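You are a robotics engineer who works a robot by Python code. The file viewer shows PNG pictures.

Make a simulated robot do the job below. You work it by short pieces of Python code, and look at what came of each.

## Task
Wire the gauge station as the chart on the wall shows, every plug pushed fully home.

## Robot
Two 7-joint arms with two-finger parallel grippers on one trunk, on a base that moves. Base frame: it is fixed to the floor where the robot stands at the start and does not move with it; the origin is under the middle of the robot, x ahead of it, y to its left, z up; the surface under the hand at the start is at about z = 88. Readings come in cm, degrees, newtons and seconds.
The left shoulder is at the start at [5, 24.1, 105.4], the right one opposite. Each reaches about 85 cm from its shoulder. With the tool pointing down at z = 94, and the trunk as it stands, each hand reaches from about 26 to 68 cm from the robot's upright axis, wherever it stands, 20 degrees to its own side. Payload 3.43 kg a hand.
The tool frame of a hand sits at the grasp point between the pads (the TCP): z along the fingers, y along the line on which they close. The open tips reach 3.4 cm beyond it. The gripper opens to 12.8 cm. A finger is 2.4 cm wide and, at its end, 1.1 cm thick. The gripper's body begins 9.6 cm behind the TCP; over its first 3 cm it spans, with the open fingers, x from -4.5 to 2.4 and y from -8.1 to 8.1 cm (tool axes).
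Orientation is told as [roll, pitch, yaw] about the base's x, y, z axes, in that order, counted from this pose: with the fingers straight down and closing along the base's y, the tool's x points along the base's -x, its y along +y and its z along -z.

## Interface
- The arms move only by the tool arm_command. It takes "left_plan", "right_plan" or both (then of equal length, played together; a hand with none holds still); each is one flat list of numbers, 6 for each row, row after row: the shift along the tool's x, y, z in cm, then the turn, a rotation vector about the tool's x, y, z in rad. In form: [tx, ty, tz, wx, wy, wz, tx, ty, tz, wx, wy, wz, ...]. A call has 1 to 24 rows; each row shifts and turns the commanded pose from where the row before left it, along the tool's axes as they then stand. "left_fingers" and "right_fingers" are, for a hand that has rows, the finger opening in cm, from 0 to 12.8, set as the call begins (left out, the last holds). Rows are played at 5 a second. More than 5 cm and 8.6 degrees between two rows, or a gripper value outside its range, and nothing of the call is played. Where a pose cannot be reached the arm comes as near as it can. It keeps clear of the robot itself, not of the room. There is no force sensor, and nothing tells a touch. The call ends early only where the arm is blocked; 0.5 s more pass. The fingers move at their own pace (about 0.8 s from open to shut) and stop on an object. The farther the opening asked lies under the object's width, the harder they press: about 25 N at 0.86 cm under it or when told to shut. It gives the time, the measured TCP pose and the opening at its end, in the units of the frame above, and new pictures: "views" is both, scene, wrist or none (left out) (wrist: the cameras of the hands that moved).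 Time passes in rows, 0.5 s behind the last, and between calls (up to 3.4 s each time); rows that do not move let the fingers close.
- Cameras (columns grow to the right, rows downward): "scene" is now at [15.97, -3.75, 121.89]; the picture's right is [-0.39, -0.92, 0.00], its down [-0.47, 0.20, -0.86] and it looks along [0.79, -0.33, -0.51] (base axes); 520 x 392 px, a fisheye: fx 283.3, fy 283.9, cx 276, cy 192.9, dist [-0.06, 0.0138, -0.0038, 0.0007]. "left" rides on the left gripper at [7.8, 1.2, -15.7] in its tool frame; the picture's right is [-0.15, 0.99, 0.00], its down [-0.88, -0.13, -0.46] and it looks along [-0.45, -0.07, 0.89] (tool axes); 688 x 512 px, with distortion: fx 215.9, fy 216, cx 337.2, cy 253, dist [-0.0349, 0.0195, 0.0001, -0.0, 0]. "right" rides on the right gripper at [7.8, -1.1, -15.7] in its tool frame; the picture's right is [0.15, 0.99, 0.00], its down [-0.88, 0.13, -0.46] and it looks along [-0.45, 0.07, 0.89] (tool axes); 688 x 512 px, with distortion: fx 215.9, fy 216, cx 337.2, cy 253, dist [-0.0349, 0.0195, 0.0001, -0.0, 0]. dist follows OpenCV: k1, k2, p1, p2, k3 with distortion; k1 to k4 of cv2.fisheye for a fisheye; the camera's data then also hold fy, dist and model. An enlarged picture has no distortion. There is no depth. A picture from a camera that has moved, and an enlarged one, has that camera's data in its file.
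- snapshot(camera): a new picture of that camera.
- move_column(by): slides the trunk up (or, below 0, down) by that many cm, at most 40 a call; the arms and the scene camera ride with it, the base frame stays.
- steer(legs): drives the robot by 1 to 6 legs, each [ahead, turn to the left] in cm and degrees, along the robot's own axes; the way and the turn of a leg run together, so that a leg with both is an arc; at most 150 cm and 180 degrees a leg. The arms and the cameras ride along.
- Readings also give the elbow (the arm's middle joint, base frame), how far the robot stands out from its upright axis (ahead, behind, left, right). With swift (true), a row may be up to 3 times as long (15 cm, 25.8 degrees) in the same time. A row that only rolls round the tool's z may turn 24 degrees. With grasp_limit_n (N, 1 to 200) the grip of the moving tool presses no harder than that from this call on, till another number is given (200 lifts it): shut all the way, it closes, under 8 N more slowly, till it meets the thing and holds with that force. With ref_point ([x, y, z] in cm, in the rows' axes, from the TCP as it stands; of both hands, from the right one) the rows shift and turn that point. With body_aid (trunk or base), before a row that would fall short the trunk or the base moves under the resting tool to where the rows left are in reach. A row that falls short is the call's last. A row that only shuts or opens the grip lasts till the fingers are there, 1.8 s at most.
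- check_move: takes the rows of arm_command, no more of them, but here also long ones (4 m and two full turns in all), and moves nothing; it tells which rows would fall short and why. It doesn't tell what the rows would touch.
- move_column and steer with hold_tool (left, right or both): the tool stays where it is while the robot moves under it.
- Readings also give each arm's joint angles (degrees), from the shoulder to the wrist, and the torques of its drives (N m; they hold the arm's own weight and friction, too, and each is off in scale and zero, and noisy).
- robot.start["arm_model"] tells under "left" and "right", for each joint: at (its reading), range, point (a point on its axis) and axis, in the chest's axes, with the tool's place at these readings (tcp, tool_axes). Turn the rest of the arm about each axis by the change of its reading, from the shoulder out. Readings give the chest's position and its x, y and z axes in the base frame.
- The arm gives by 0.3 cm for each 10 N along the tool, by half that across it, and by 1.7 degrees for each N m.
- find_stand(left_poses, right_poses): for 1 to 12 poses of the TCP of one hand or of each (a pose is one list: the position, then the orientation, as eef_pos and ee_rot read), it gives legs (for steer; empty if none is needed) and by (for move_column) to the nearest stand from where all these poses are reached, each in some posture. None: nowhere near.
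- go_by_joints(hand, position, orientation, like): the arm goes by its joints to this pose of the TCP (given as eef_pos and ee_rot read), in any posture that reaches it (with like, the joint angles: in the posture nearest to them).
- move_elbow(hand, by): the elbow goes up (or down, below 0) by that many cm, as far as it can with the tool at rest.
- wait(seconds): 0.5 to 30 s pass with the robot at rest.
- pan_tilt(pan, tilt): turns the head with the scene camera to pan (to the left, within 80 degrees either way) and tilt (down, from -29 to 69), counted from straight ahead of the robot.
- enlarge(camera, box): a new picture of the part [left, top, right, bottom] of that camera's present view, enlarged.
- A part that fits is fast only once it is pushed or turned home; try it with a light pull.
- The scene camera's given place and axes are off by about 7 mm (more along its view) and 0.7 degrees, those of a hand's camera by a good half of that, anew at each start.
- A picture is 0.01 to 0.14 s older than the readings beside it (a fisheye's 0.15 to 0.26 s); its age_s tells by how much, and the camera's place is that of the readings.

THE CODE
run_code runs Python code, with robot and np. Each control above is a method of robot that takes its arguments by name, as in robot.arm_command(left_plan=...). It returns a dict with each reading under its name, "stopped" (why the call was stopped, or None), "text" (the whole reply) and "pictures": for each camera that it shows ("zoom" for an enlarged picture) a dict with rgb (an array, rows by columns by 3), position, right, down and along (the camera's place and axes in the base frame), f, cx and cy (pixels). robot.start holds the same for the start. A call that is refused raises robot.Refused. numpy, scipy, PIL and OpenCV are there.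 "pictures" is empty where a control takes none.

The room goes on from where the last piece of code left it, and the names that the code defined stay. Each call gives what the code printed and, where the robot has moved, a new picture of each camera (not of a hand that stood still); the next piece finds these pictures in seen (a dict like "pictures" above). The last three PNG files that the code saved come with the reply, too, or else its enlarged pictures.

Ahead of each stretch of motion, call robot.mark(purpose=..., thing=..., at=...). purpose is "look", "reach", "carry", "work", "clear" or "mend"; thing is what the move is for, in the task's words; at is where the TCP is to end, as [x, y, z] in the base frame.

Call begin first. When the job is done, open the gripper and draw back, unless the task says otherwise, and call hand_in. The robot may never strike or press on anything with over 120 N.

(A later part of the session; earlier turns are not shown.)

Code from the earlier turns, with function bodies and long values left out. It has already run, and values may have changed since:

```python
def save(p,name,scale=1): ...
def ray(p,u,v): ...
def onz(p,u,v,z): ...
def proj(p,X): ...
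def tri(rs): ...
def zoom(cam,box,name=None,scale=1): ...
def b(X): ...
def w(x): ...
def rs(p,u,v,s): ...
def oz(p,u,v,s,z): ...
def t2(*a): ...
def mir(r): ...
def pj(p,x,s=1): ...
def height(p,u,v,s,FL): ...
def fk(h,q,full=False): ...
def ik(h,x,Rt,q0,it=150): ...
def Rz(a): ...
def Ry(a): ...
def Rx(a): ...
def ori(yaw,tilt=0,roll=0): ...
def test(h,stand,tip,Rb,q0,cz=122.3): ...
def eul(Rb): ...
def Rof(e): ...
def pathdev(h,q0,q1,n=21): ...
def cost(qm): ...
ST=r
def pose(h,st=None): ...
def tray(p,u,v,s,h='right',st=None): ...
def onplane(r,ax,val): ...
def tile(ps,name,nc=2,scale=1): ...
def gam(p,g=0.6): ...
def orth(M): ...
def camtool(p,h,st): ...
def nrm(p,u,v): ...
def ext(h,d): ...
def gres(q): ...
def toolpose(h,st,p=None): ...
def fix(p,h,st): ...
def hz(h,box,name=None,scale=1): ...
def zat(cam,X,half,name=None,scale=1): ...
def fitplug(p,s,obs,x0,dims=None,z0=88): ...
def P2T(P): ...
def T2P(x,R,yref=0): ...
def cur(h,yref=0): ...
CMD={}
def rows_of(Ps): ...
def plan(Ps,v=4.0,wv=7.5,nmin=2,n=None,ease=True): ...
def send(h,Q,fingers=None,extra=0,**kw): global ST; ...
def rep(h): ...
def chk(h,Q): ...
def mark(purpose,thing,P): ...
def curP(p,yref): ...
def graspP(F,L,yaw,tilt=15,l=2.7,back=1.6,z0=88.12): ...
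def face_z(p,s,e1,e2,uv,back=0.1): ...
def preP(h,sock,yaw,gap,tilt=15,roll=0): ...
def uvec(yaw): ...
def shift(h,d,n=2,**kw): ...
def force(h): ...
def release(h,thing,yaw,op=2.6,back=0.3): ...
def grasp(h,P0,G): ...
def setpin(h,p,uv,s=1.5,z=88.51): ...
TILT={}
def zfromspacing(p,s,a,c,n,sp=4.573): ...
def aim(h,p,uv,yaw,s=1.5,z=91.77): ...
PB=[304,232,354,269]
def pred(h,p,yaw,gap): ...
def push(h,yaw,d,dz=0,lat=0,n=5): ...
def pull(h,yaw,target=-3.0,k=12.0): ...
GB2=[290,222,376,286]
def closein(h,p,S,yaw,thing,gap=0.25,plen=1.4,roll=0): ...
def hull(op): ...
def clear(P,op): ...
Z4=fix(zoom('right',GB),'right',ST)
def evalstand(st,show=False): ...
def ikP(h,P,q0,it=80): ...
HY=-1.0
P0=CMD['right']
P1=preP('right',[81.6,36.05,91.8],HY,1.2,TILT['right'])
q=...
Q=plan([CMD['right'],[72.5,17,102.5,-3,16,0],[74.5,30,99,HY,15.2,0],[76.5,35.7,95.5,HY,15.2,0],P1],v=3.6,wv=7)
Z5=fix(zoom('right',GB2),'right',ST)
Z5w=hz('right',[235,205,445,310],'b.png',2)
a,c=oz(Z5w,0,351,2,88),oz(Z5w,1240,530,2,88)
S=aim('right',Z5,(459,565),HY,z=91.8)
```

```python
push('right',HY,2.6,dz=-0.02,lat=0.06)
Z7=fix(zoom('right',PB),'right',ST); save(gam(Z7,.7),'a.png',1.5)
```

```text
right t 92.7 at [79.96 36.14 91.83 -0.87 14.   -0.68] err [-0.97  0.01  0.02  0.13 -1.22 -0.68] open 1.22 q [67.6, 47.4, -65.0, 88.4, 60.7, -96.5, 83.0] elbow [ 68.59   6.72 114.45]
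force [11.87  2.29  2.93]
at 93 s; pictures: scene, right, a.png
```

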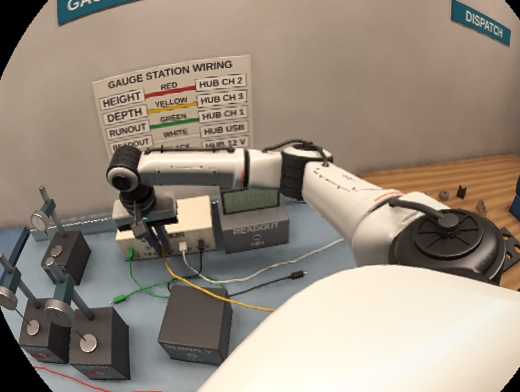

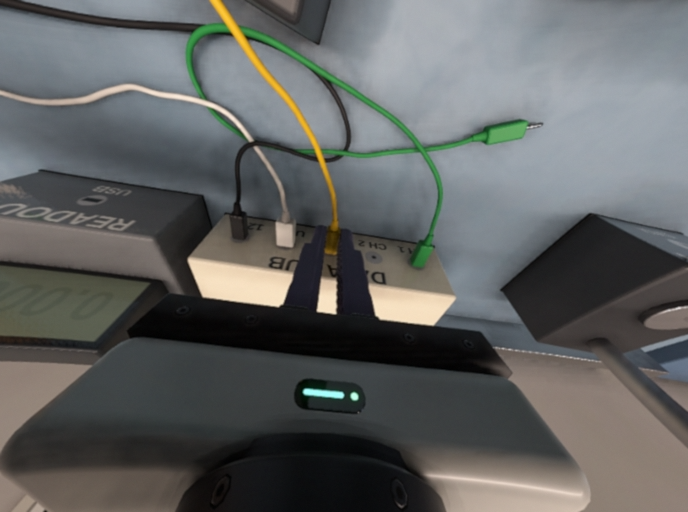

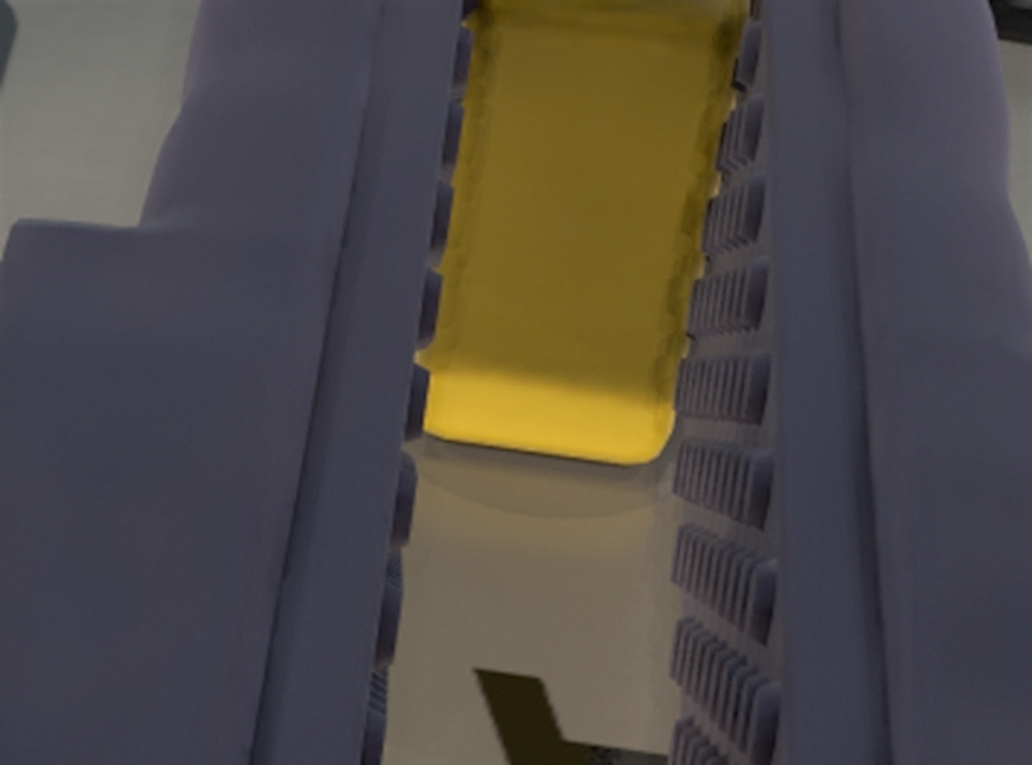

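```python
pull('right',HY,k=11.5)
Z8=fix(zoom('right',PB),'right',ST); tile([gam(Z7,.7),gam(Z8,.7)],'a.png',2)
Rd=zat('left',[49.3,79.6,88.5],22,'b.png',1.5)
Hs=zat('left',[50.7,60,91.7],45,'c.png',1.5)
```

```text
right t 93.3 at [79.96 36.09 91.87 -1.05 15.4  -0.19] err [ 0.32 -0.06  0.06 -0.05  0.18 -0.19] open 1.21 q [67.1, 47.9, -65.1, 90.7, 59.3, -96.5, 84.9] elbow [ 68.53   6.71 114.53]
force [-2.32 -0.08 -0.64]
at 93 s; pictures: scene, a.png, b.png, c.png
```

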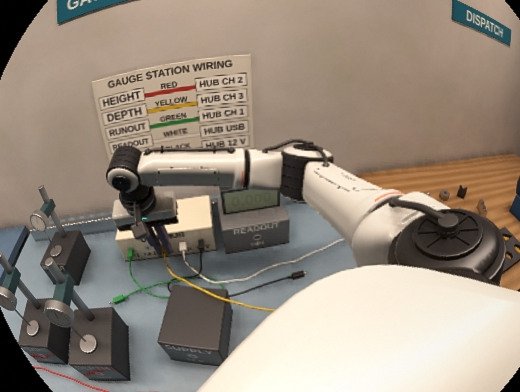

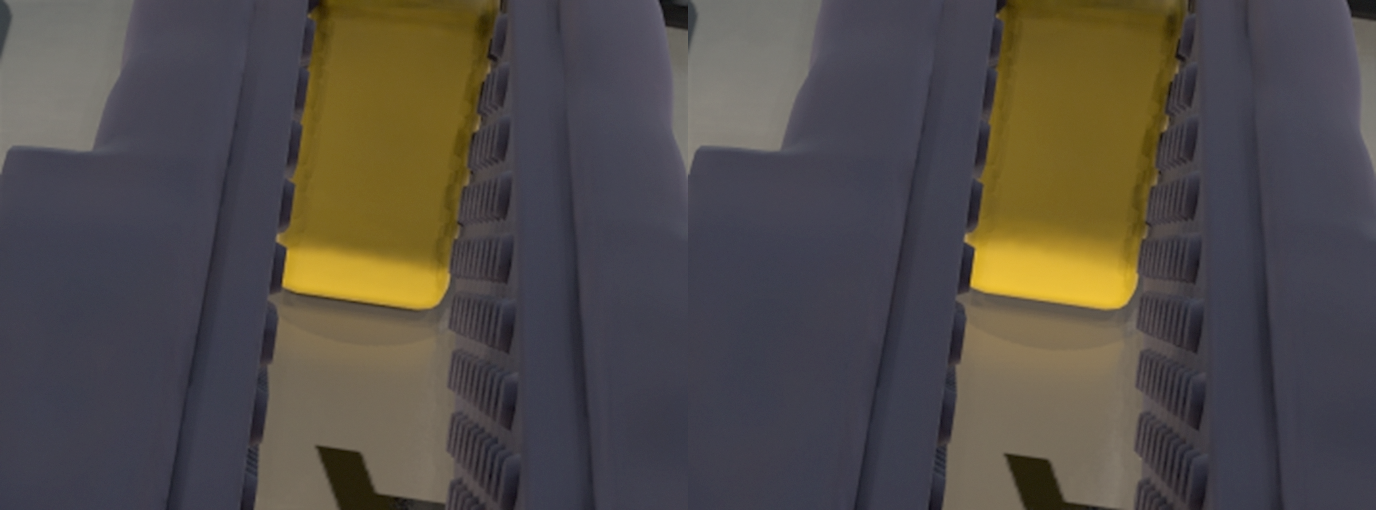

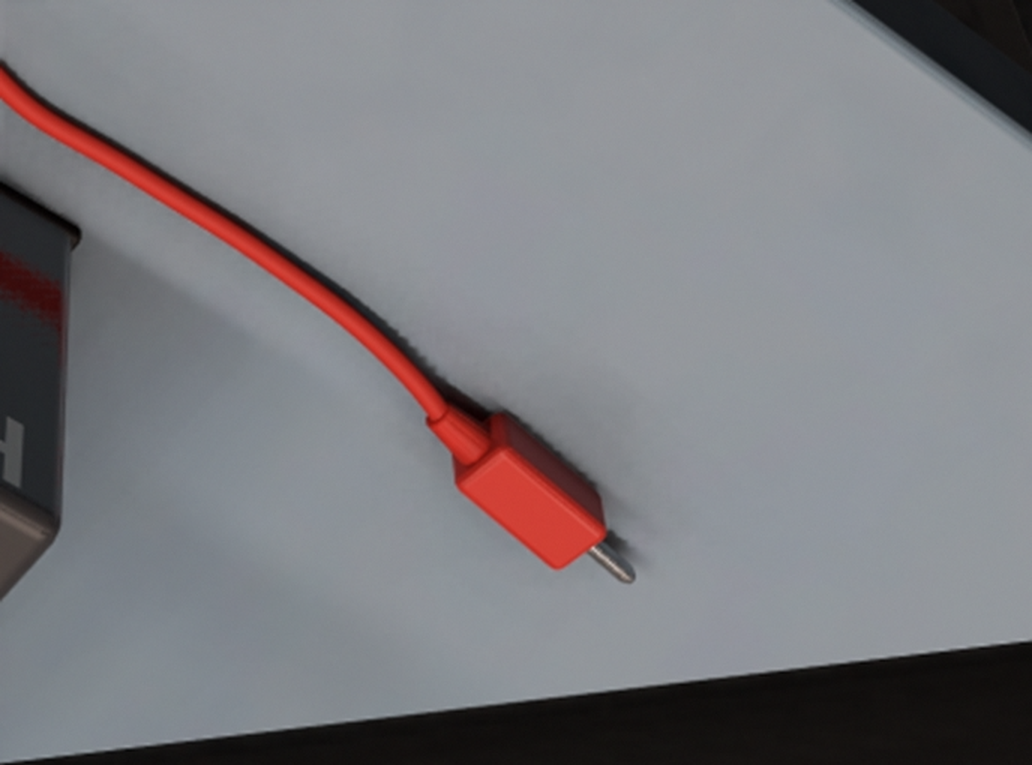

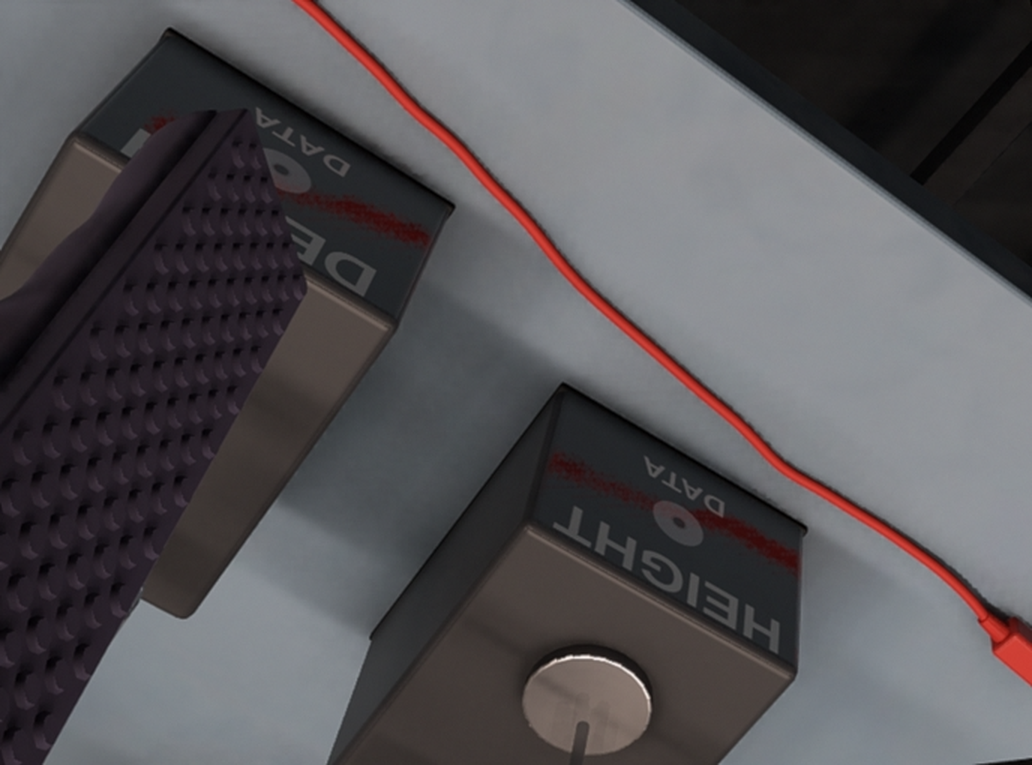

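```python
q,e=fitplug(Rd,1.5,[(-1,-1,1,(456,485)),(-1,1,1,(501,445)),(1,-1,1,(557,571)),(1,1,1,(607,533)),(-1,1,0,(496,411)),(1,1,0,(600,497)),('pin',(632,581)),('rel',(438,416))],[49,80,85,2.7,1.2,1,1.4]); print(q,e)
def faceyaw(p,s,e1,e2):
    a,c=oz(p,*e1,s,88),oz(p,*e2,s,88); d=(c-a)*np.sign((c-a)[1]); return np.degrees(np.arctan2(-d[0],d[1]))
HEI=face_z(Hs,1.5,(564,383),(807,527),(679,523)); HEIY=faceyaw(Hs,1.5,(564,383),(807,527)); print(HEI,HEIY)
print('DEP',face_z(Hs,1.5,(170,28),(455,206),(284,173)),faceyaw(Hs,1.5,(170,28),(455,206)))
def send2(QL,QR,lf=None,rf=None):
    global ST
    a=dict(left_plan=[float(x) for x in rows_of(QL).ravel()],right_plan=[float(x) for x in rows_of(QR).ravel()])
    if lf is not None:a['left_fingers']=lf
    if rf is not None:a['right_fingers']=rf
    ST=robot.arm_command(**a)
    if ST['stopped']: print('STOPPED',ST['stopped'])
    CMD['left']=np.array(QL[-1]);CMD['right']=np.array(QR[-1]);rep('left');rep('right')
G=graspP(q[0],q[1],q[2]); PG=G+np.array([0,0,3.5,0,0,0]); PL=cur('left',45); print(PL)
QL=plan([PL,[39,69,109,68,10,0],[47.5,78,98,83,15,0],PG],v=4,wv=8); chk('left',QL)
P=CMD['right']+np.r_[0.3,0,0,0,0,0]
WR=[P,P+np.array([-0.8,0,3.2,0,0,0]),[74,33,106,0,20,0],[68,28,116,10,32,0]]
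chk('right',plan(WR,n=len(QL)-1))
release('right','yellow cable plug in hub CH 3',HY,2.5,0.3)
WR[0]=CMD['right']; QR=plan(WR,n=len(QL)-1)
mark('reach','red cable plug',G); send2(QL,QR,lf=2.6)
R1a=zat('left',[q[0],q[1],88.5],35,'a.png',1.5)
R1s=zat('scene',[80,36,91.7],42,'b.png',1.8)
```

```text
[50.87 81.27 83.11  2.71  1.15  0.98  1.47] 2.5
[51.96 66.99 91.69] 2.4688365171657316
DEP [49.1  50.76 91.7 ] 1.879732955036688
[ 28.18  54.59 120.96  47.3   -0.     0.  ]
13 rows: every row is in reach
13 rows: every row is in reach
right t 94.2 at [79.79 35.94 91.53 -1.13 15.   -0.1 ] err [-0.15 -0.2  -0.29 -0.13 -0.22 -0.1 ] open 2.49 q [66.9, 48.0, -65.0, 90.5, 59.6, -96.1, 84.7] elbow [ 68.59   6.42 114.32]
left t 97.3 at [50.72 81.   91.88 82.87 14.7  -0.1 ] err [-0.11 -0.02 -0.04 -0.24 -0.3  -0.1 ] open 2.57 q [91.0, 8.0, -106.7, 38.9, 89.9, -74.6, 68.2] elbow [ 22.3   63.27 122.53]
right t 97.3 at [ 67.92  27.88 115.88  10.25  32.    -0.08] err [-0.08 -0.12 -0.12  0.25  0.   -0.08] open 2.49 q [120.9, 59.9, -86.7, 129.7, 89.6, -111.6, 101.2] elbow [ 67.19  -0.18 131.45]
at 97 s; pictures: scene, right, left, a.png, b.png
```

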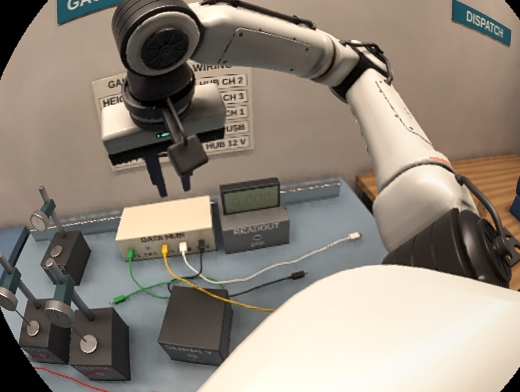

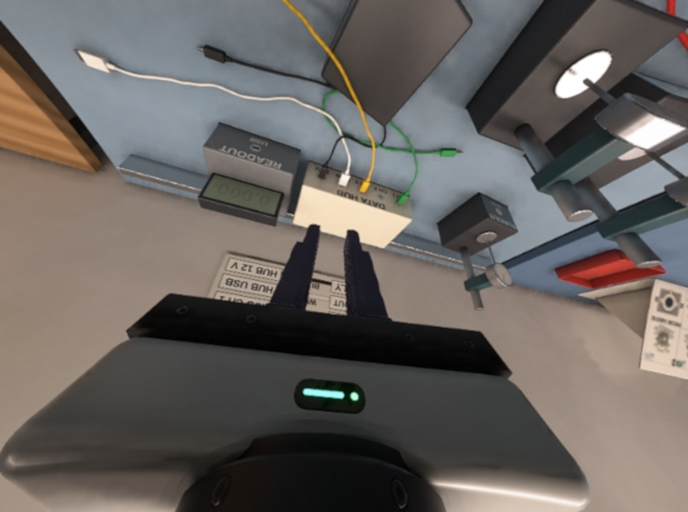

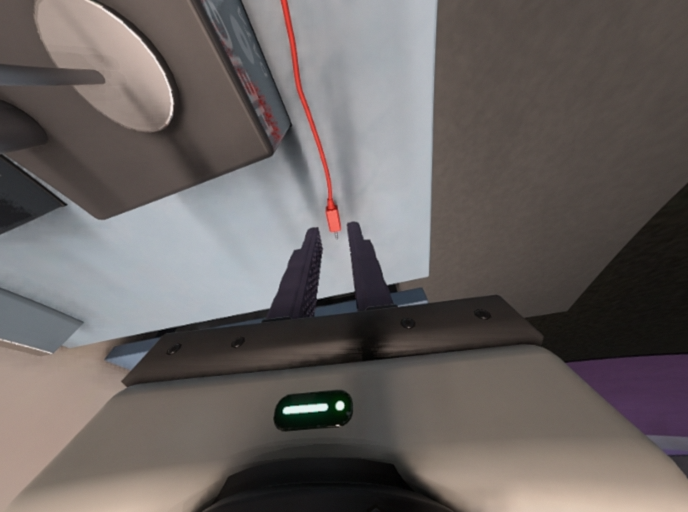

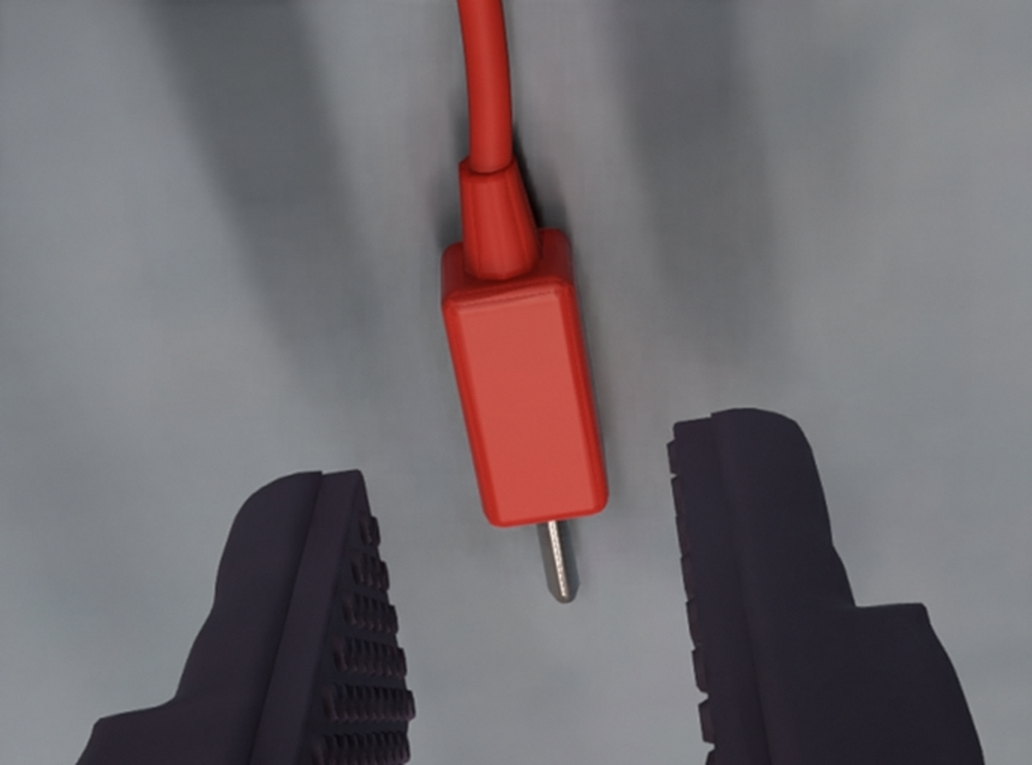

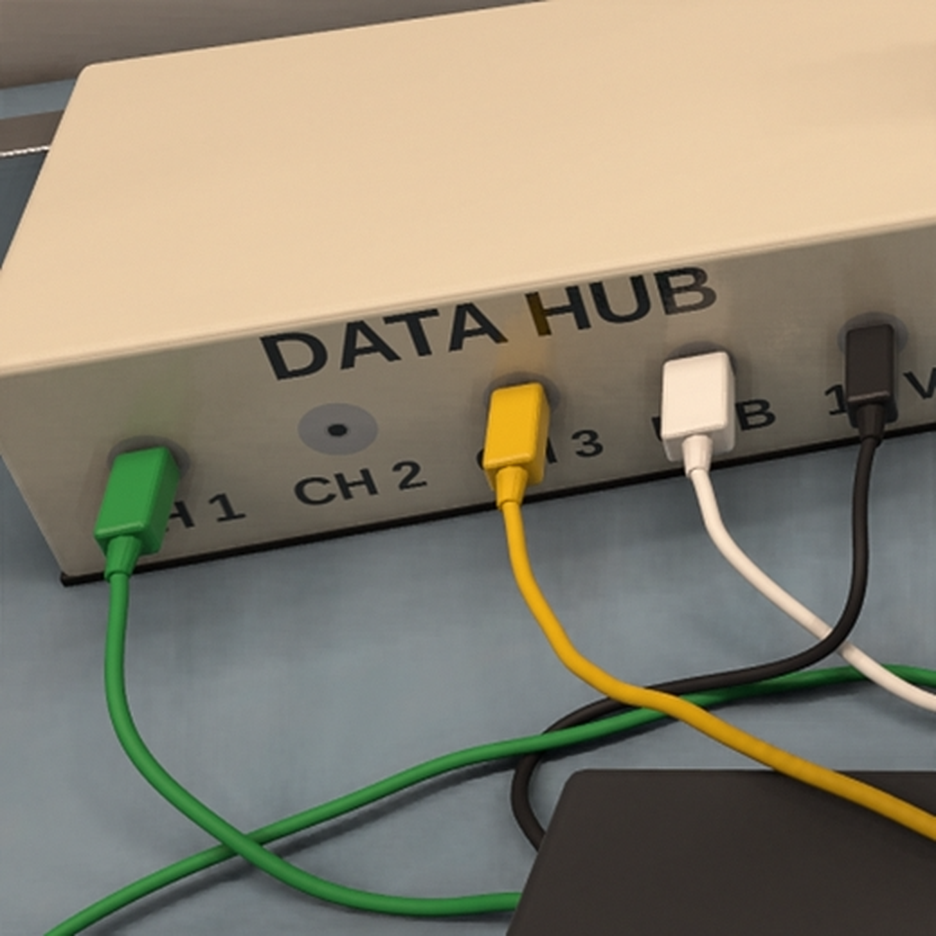

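```python
ob=[(1,-1,1,(488,529)),(1,1,1,(610,511)),(-1,-1,1,(443,297)),(-1,1,1,(572,279)),(-1,-1,0,(442,245)),(-1,1,0,(567,226)),('pin',(564,598)),('rel',(488,166))]
q,e=fitplug(R1a,1.5,ob,[50.9,81.2,83,2.7,1.2,1,1.4]); print(q,e)
P0=curP(R1a,90); G=graspP(q[0],q[1],q[2],l=q[3]); print(P0,G)
GBL=[292,205,378,269]; GBL2=[292,222,378,286]; PBL=[311,232,361,269]
if e<5 and abs(q[2]-83)<4:
    grasp('left',P0,G)
    R2a=fix(zoom('left',GBL),'left',ST); save(R2a,'a.png',1.5)
```

```text
[50.78 81.34 82.5   2.71  1.23  0.97  1.4 ] 1.5
[50.7  81.08 91.89 83.   14.71 -0.01] [50.74 81.1  88.42 82.5  15.    0.  ]
left t 98.3 at [50.84 80.96 88.4  82.4  15.2   0.  ] err [ 0.1  -0.13 -0.02 -0.1   0.2   0.  ] open 2.57 q [87.5, 7.3, -106.9, 37.5, 87.9, -71.4, 68.3] elbow [ 22.65  63.01 120.52]
left t 99.1 at [50.83 80.96 88.41 82.4  15.2   0.  ] err [ 0.08 -0.13 -0.01 -0.1   0.2   0.  ] open 1.2 q [87.5, 7.3, -106.9, 37.6, 87.8, -71.4, 68.3] elbow [ 22.65  63.01 120.52]
at 99 s; pictures: scene, left, a.png
```

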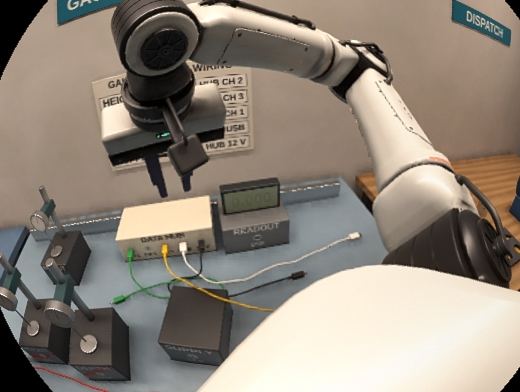

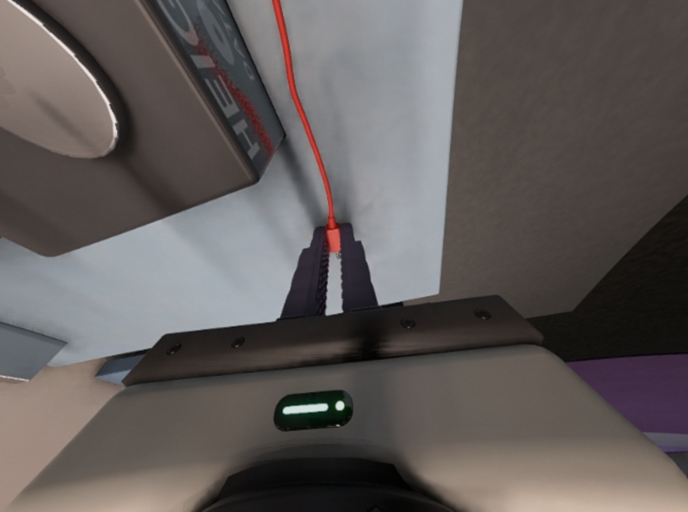

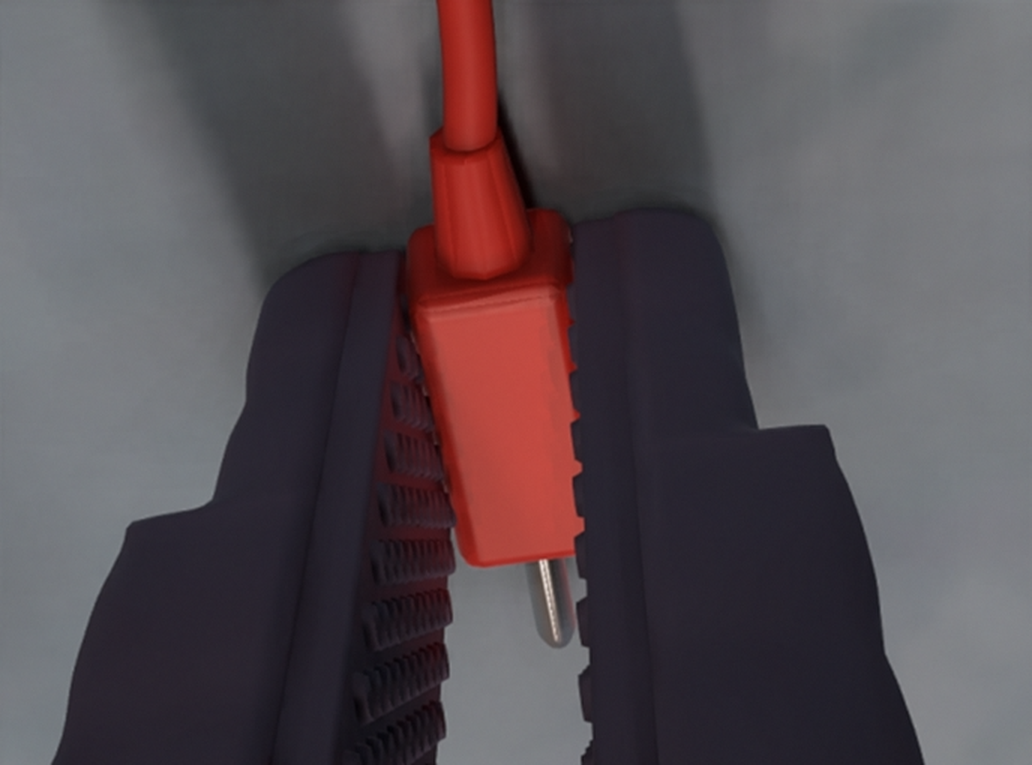

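```python
setpin('left',R2a,(556,643))
P0=curP(R2a,90); P1=preP('left',[51.96,67.2,91.77],2.5,1.1,TILT['left']); print(P1)
Q=plan([P0,[50,80,91,74,15,0],[47,73,93.5,35,15,0],P1],v=3.5,wv=8); chk('left',Q)
mark('carry','red cable plug to HEIGHT',P1); send('left',Q)
R3a=fix(zoom('left',GBL2),'left',ST); save(gam(R3a,.6),'a.png',1.5)
R3w=hz('left',[255,210,415,330]); save(gam(R3w,.6),'b.png',1.5)
R3s=zat('scene',[51,67,91.7],25); save(gam(R3s,.6),'c.png',1.5)
```

```text
pin in tool [-2.85 -0.06  4.09] tilt 15.17398308049649
[47.93 67.09 91.69  2.5  15.17  0.  ]
12 rows: every row is in reach
left t 101.9 at [47.91 67.02 91.64  2.6  15.1   0.  ] err [-0.02 -0.07 -0.06  0.1  -0.07  0.  ] open 1.19 q [93.7, 30.4, -103.9, 86.1, 91.1, -63.4, 11.3] elbow [ 11.61  68.9  123.58]
at 102 s; pictures: scene, left, a.png, b.png, c.png
```

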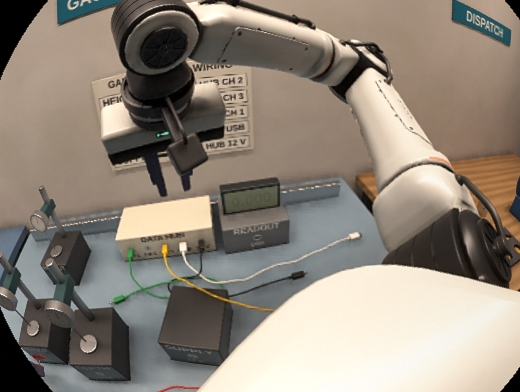

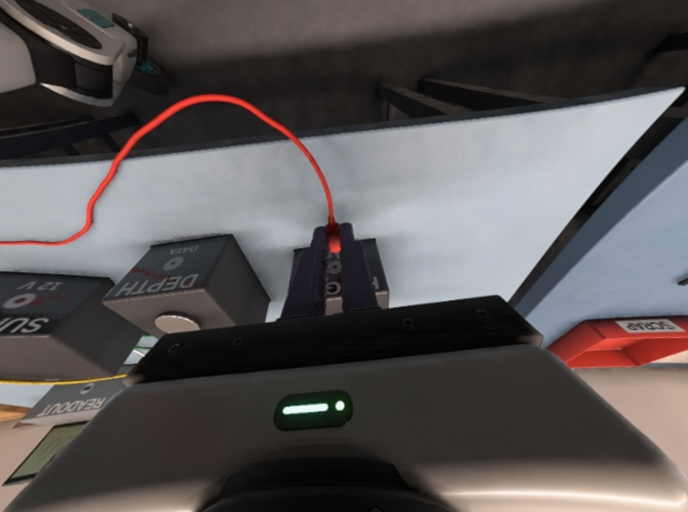

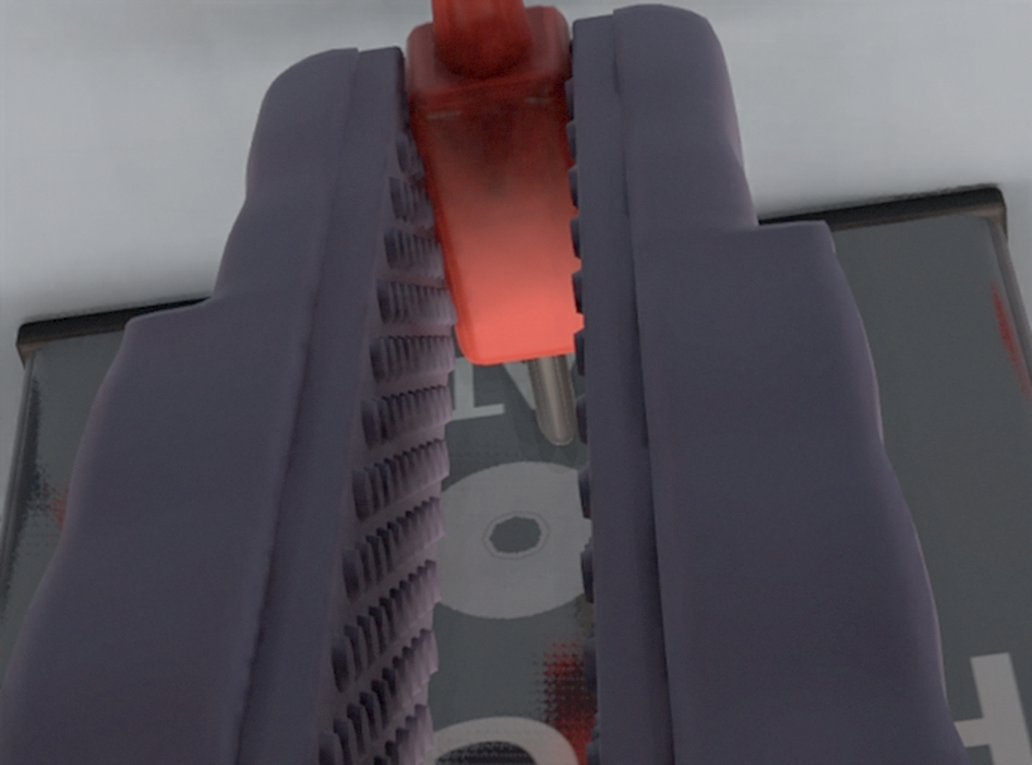

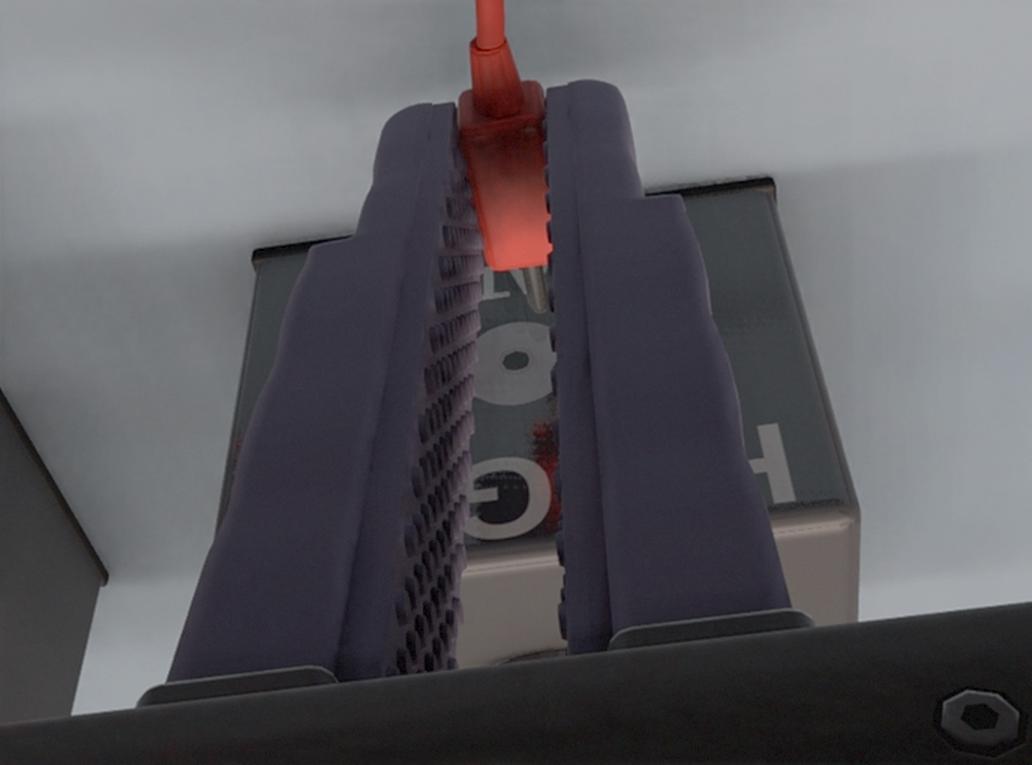

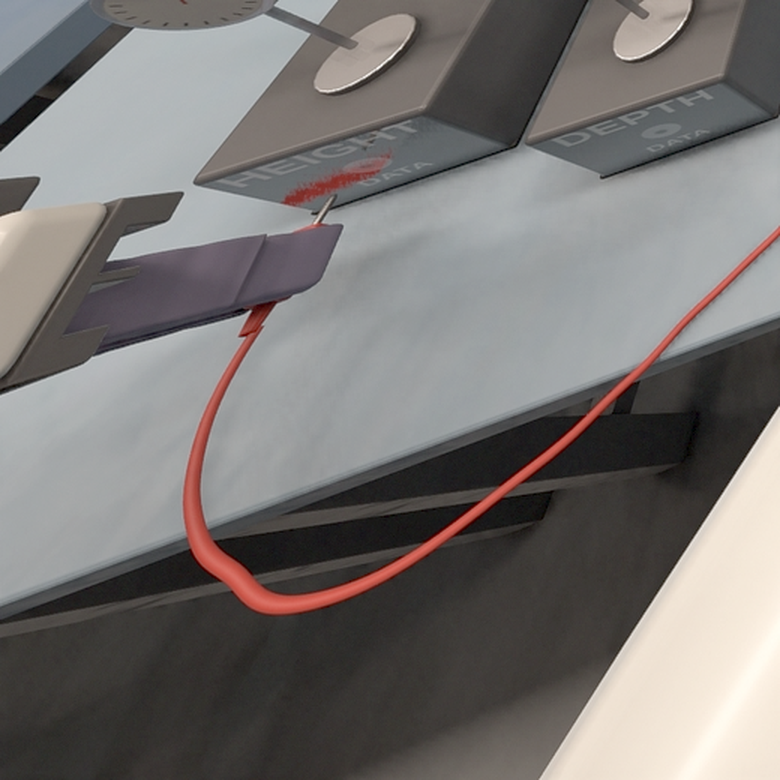

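```python
fz=face_z(R3a,1.5,(18,324),(1001,184),(517,535)); Y=faceyaw(R3a,1.5,(18,324),(1001,184)); print(fz,Y,np.linalg.norm(oz(R3a,18,324,1.5,88)-oz(R3a,1001,184,1.5,88)))
S=aim('left',R3a,(517,535),Y,z=91.77)
HEIY=Y
R4a=closein('left',R3a,S,Y,'red cable plug into HEIGHT',gap=0.3)
```

```text
[51.88 66.72 91.78] 2.712001986894163 9.901158760067391
socket [51.89 66.72 91.77] pin [50.86 67.17 91.68] gap 1.00 lat -0.50 dz 0.09 pose [47.93 67.1  91.61  2.65 15.    0.02]
left t 103.4 at [48.66 66.63 91.68  2.7  15.1   0.  ] err [ 0.   -0.   -0.02 -0.01 -0.07  0.  ] open 1.19 q [93.6, 29.1, -103.6, 85.6, 90.9, -63.7, 12.2] elbow [ 12.07  68.61 123.79]
pin px [[564.27 553.58]] arrives [[572.63 595.82]]
pose [48.69 66.63 91.75  2.79 15.01  0.02] target [48.66 66.63 91.69  2.71 15.17  0.  ]
at 104 s; pictures: scene, left, a.png
```

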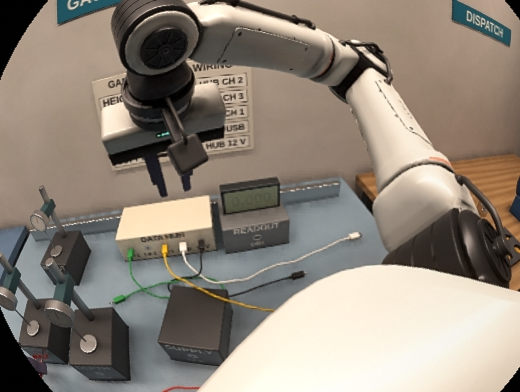

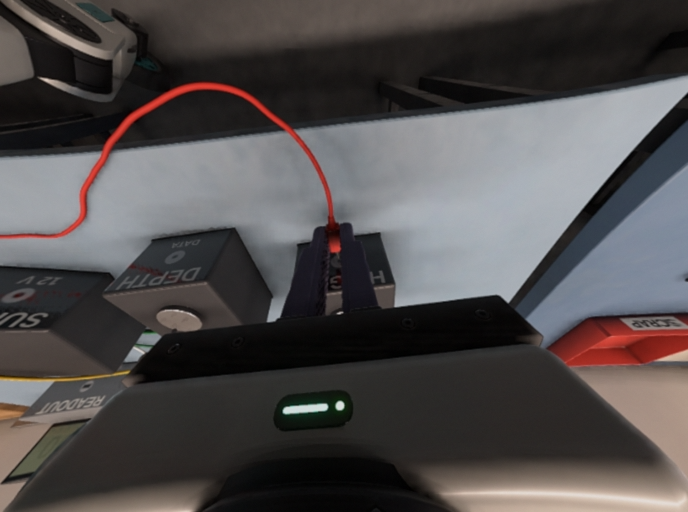

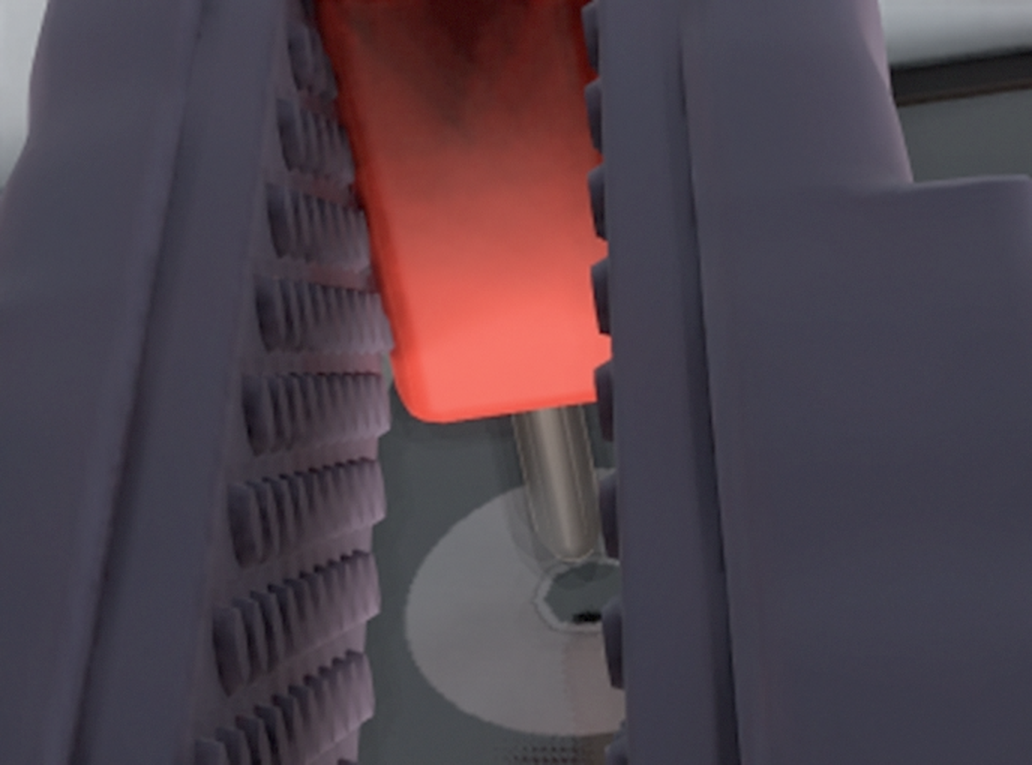

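```python
H0=zat('scene',[55,62,90],30)
push('left',HEIY,2.6,dz=0,lat=0.05)
R5a=fix(zoom('left',PBL),'left',ST); save(gam(R5a,.6),'a.png',1.5)
H1=zat('scene',[55,62,90],30); tile([gam(H0),gam(H1)],'b.png',2,1.3)
```

```text
left t 104.9 at [50.23 66.69 91.86  2.62 14.3   0.1 ] err [-1.02 -0.12  0.16 -0.09 -0.87  0.1 ] open 1.19 q [92.8, 24.9, -102.7, 79.6, 92.0, -65.2, 10.1] elbow [ 14.02  67.54 123.34]
force [14.66  2.83  3.78]
at 105 s; pictures: scene, left, a.png, b.png
```

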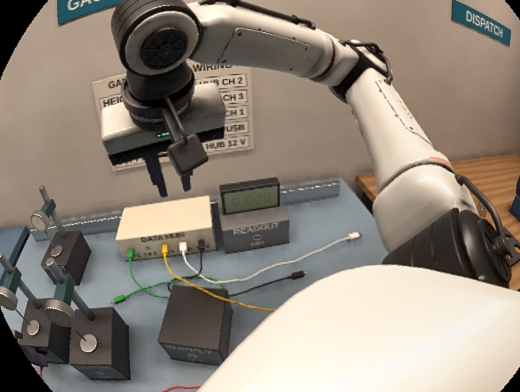

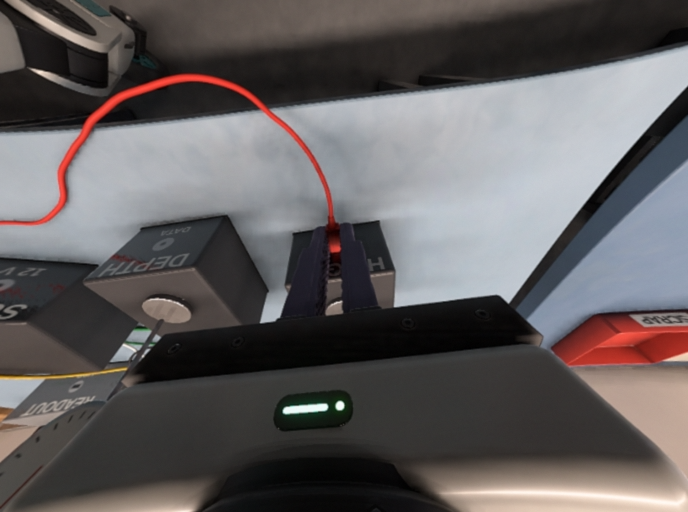

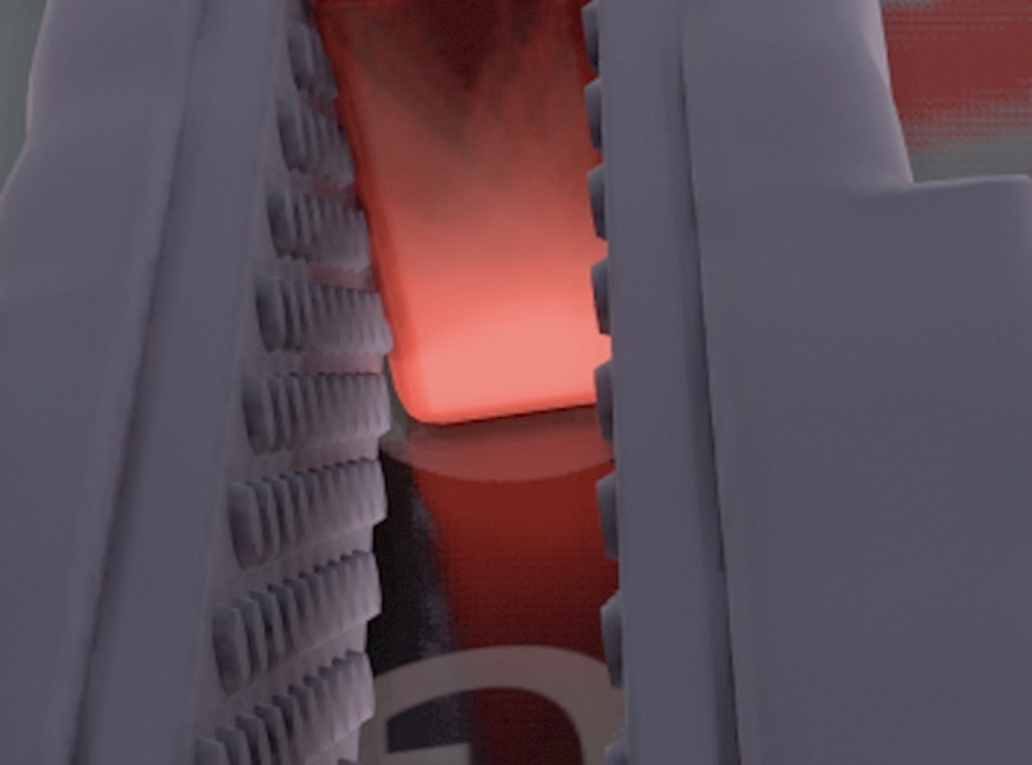

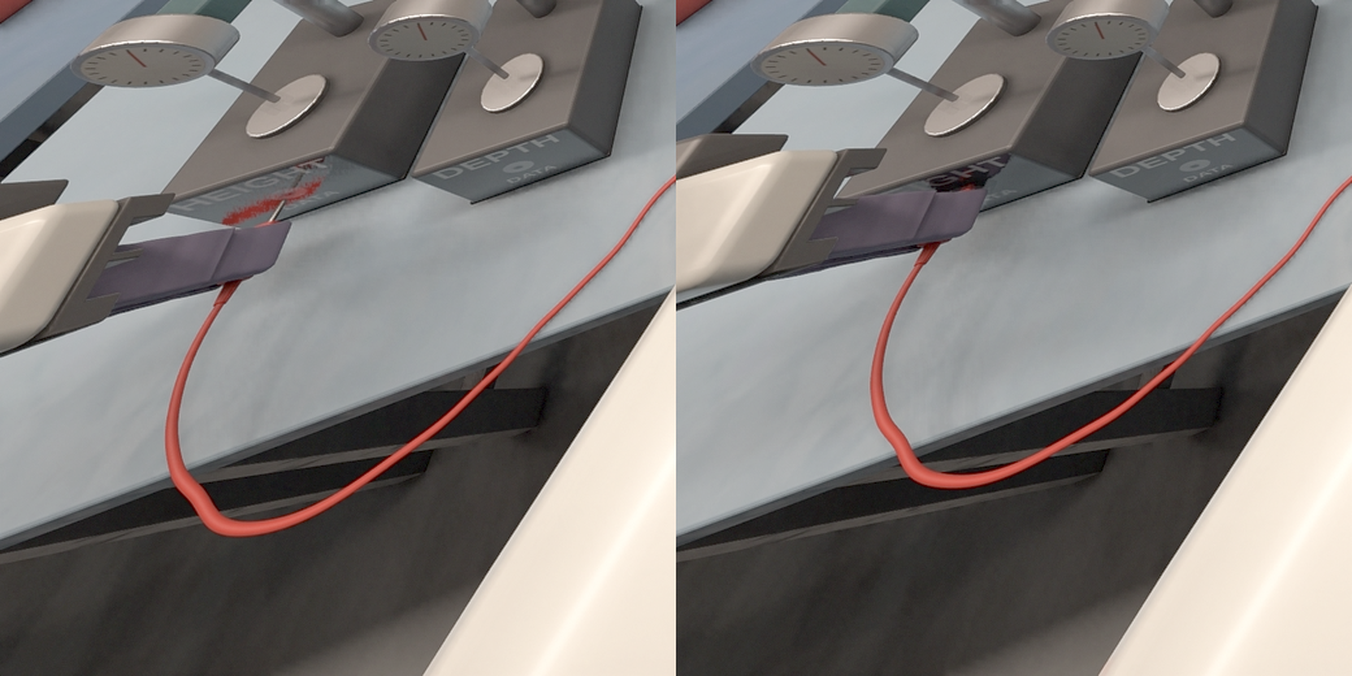

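```python
pull('left',HEIY,target=-3,k=14)
R6a=fix(zoom('left',PBL),'left',ST); tile([gam(R5a,.6),gam(R6a,.6)],'a.png',2)
Rr=zat('right',[73,58,90],60,'b.png',1.5)
```

```text
left t 105.7 at [50.36 66.72 91.77  2.71 15.9   0.38] err [ 0.38 -0.03  0.08 -0.    0.73  0.38] open 1.19 q [92.8, 26.9, -102.7, 82.7, 90.3, -63.5, 11.8] elbow [ 13.74  68.19 123.48]
force [-4.41 -2.18 -1.3 ]
at 106 s; pictures: scene, a.png, b.png
```

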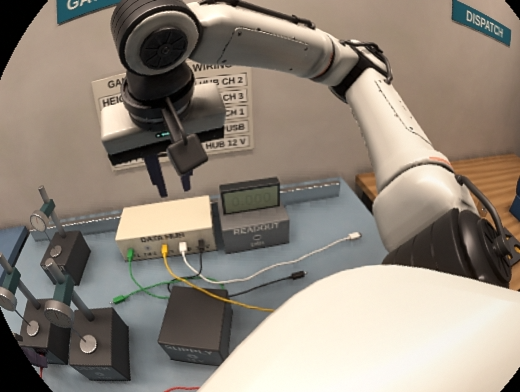

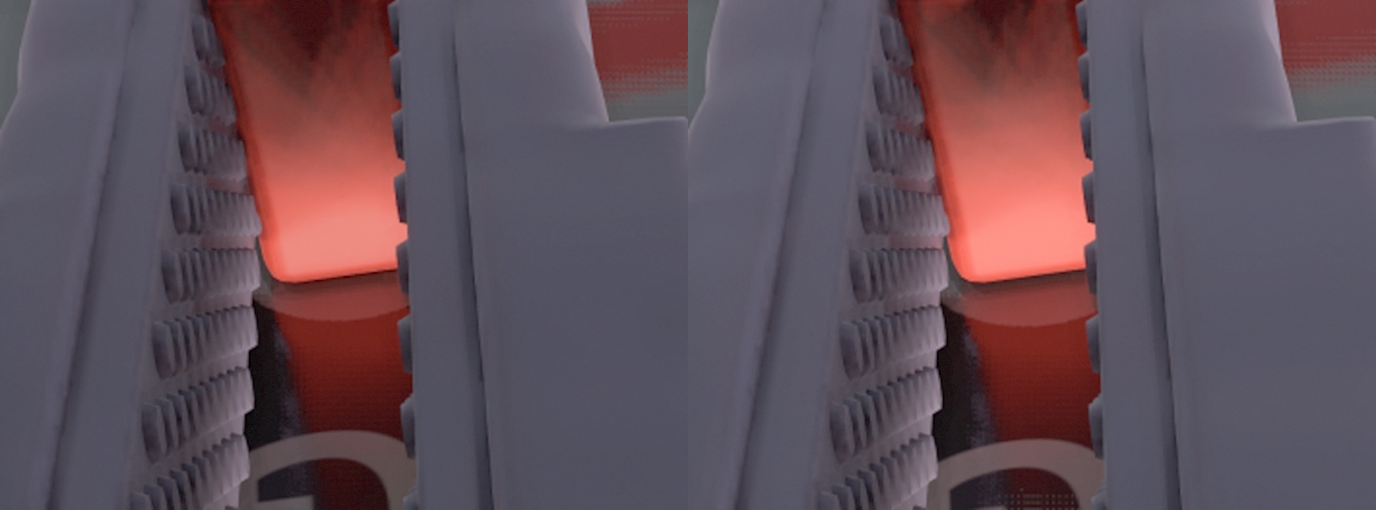

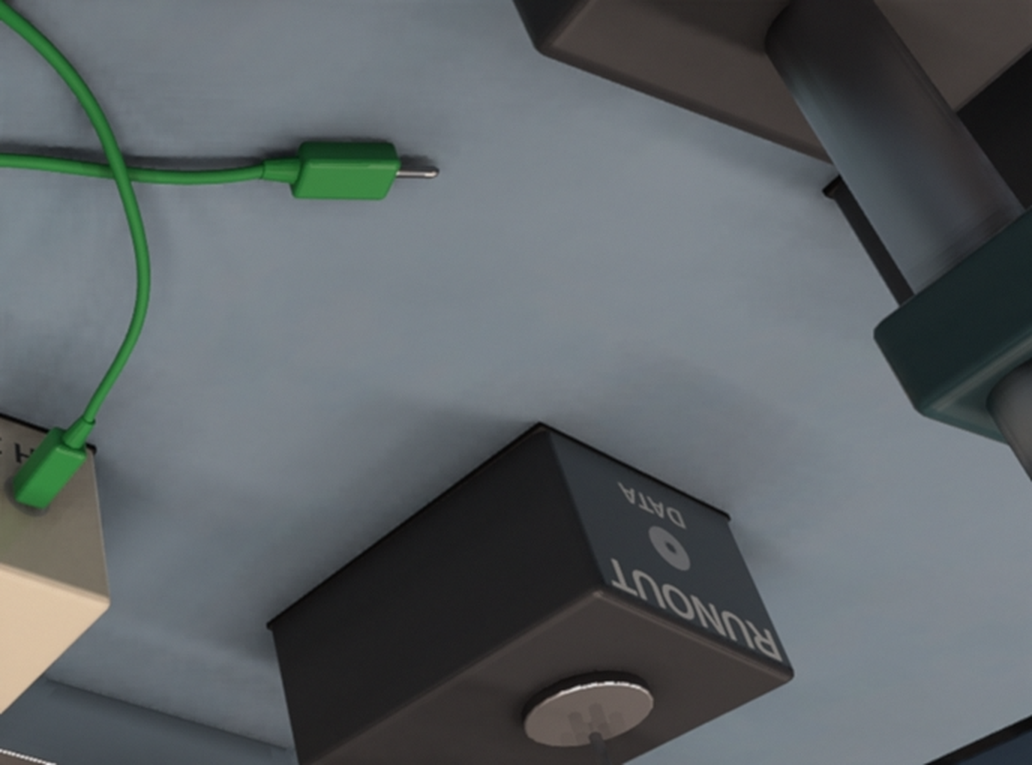

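```python
RUN=face_z(Rr,1.5,(540,422),(731,517),(670,548)); RUNY=faceyaw(Rr,1.5,(540,422),(731,517)); print(RUN,RUNY)
a,c=oz(Rr,540,422,1.5,88),oz(Rr,266,626,1.5,88); print(a,c,np.degrees(np.arctan2((c-a)[1],(c-a)[0])))
print('grn1',fitplug(Rr,1.5,[(-1,-1,1,(292,198)),(1,-1,1,(386,199)),(1,1,1,(402,158)),(-1,1,1,(303,158)),(-1,1,0,(300,142)),('pin',(438,173)),('rel',(264,171))],[70,49,100],dims=(2.7,1.2,1.0,1.4)))
print('hei rear right',oz(Rr,822,191,1.5,88),'dep rear right top',oz(Rr,539,52,1.5,95.5))
release('left','red cable plug in HEIGHT',HEIY,2.6,0.35)
P=CMD['left']; PP=np.array([46.5,66,116.5,65,25,0])
Q=plan([P,P+np.array([-1,0,3.2,0,0,0]),[45.5,66.3,105,25,18,0],PP],v=4,wv=8); chk('left',Q)
mark('clear','red cable plug in HEIGHT',PP); send('left',Q)
```

```text
[75.9  67.32 91.63] -5.714682841608459
[75.28 62.07 88.  ] [88.3  60.92 88.  ] -5.036171582552303
grn1 (array([ 69.57,  48.56, 110.63]), np.float64(3.3))
hei rear right [65.47 62.23 88.  ] dep rear right top [62.47 46.21 95.5 ]
left t 106.5 at [50.14 66.61 91.73  2.7  15.3   0.  ] err [-0.19 -0.16  0.04 -0.01  0.13  0.  ] open 2.6 q [92.7, 26.4, -102.5, 81.8, 91.1, -64.1, 11.1] elbow [ 13.62  68.16 123.2 ]
11 rows: every row is in reach
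left t 109.1 at [ 46.42  65.91 116.63  65.16  25.2   -0.09] err [-0.08 -0.09  0.13  0.16  0.2  -0.09] open 2.6 q [123.7, 21.9, -100.0, 90.2, 96.0, -90.4, 83.4] elbow [ 12.7   63.8  138.11]
at 109 s; pictures: scene, left
```

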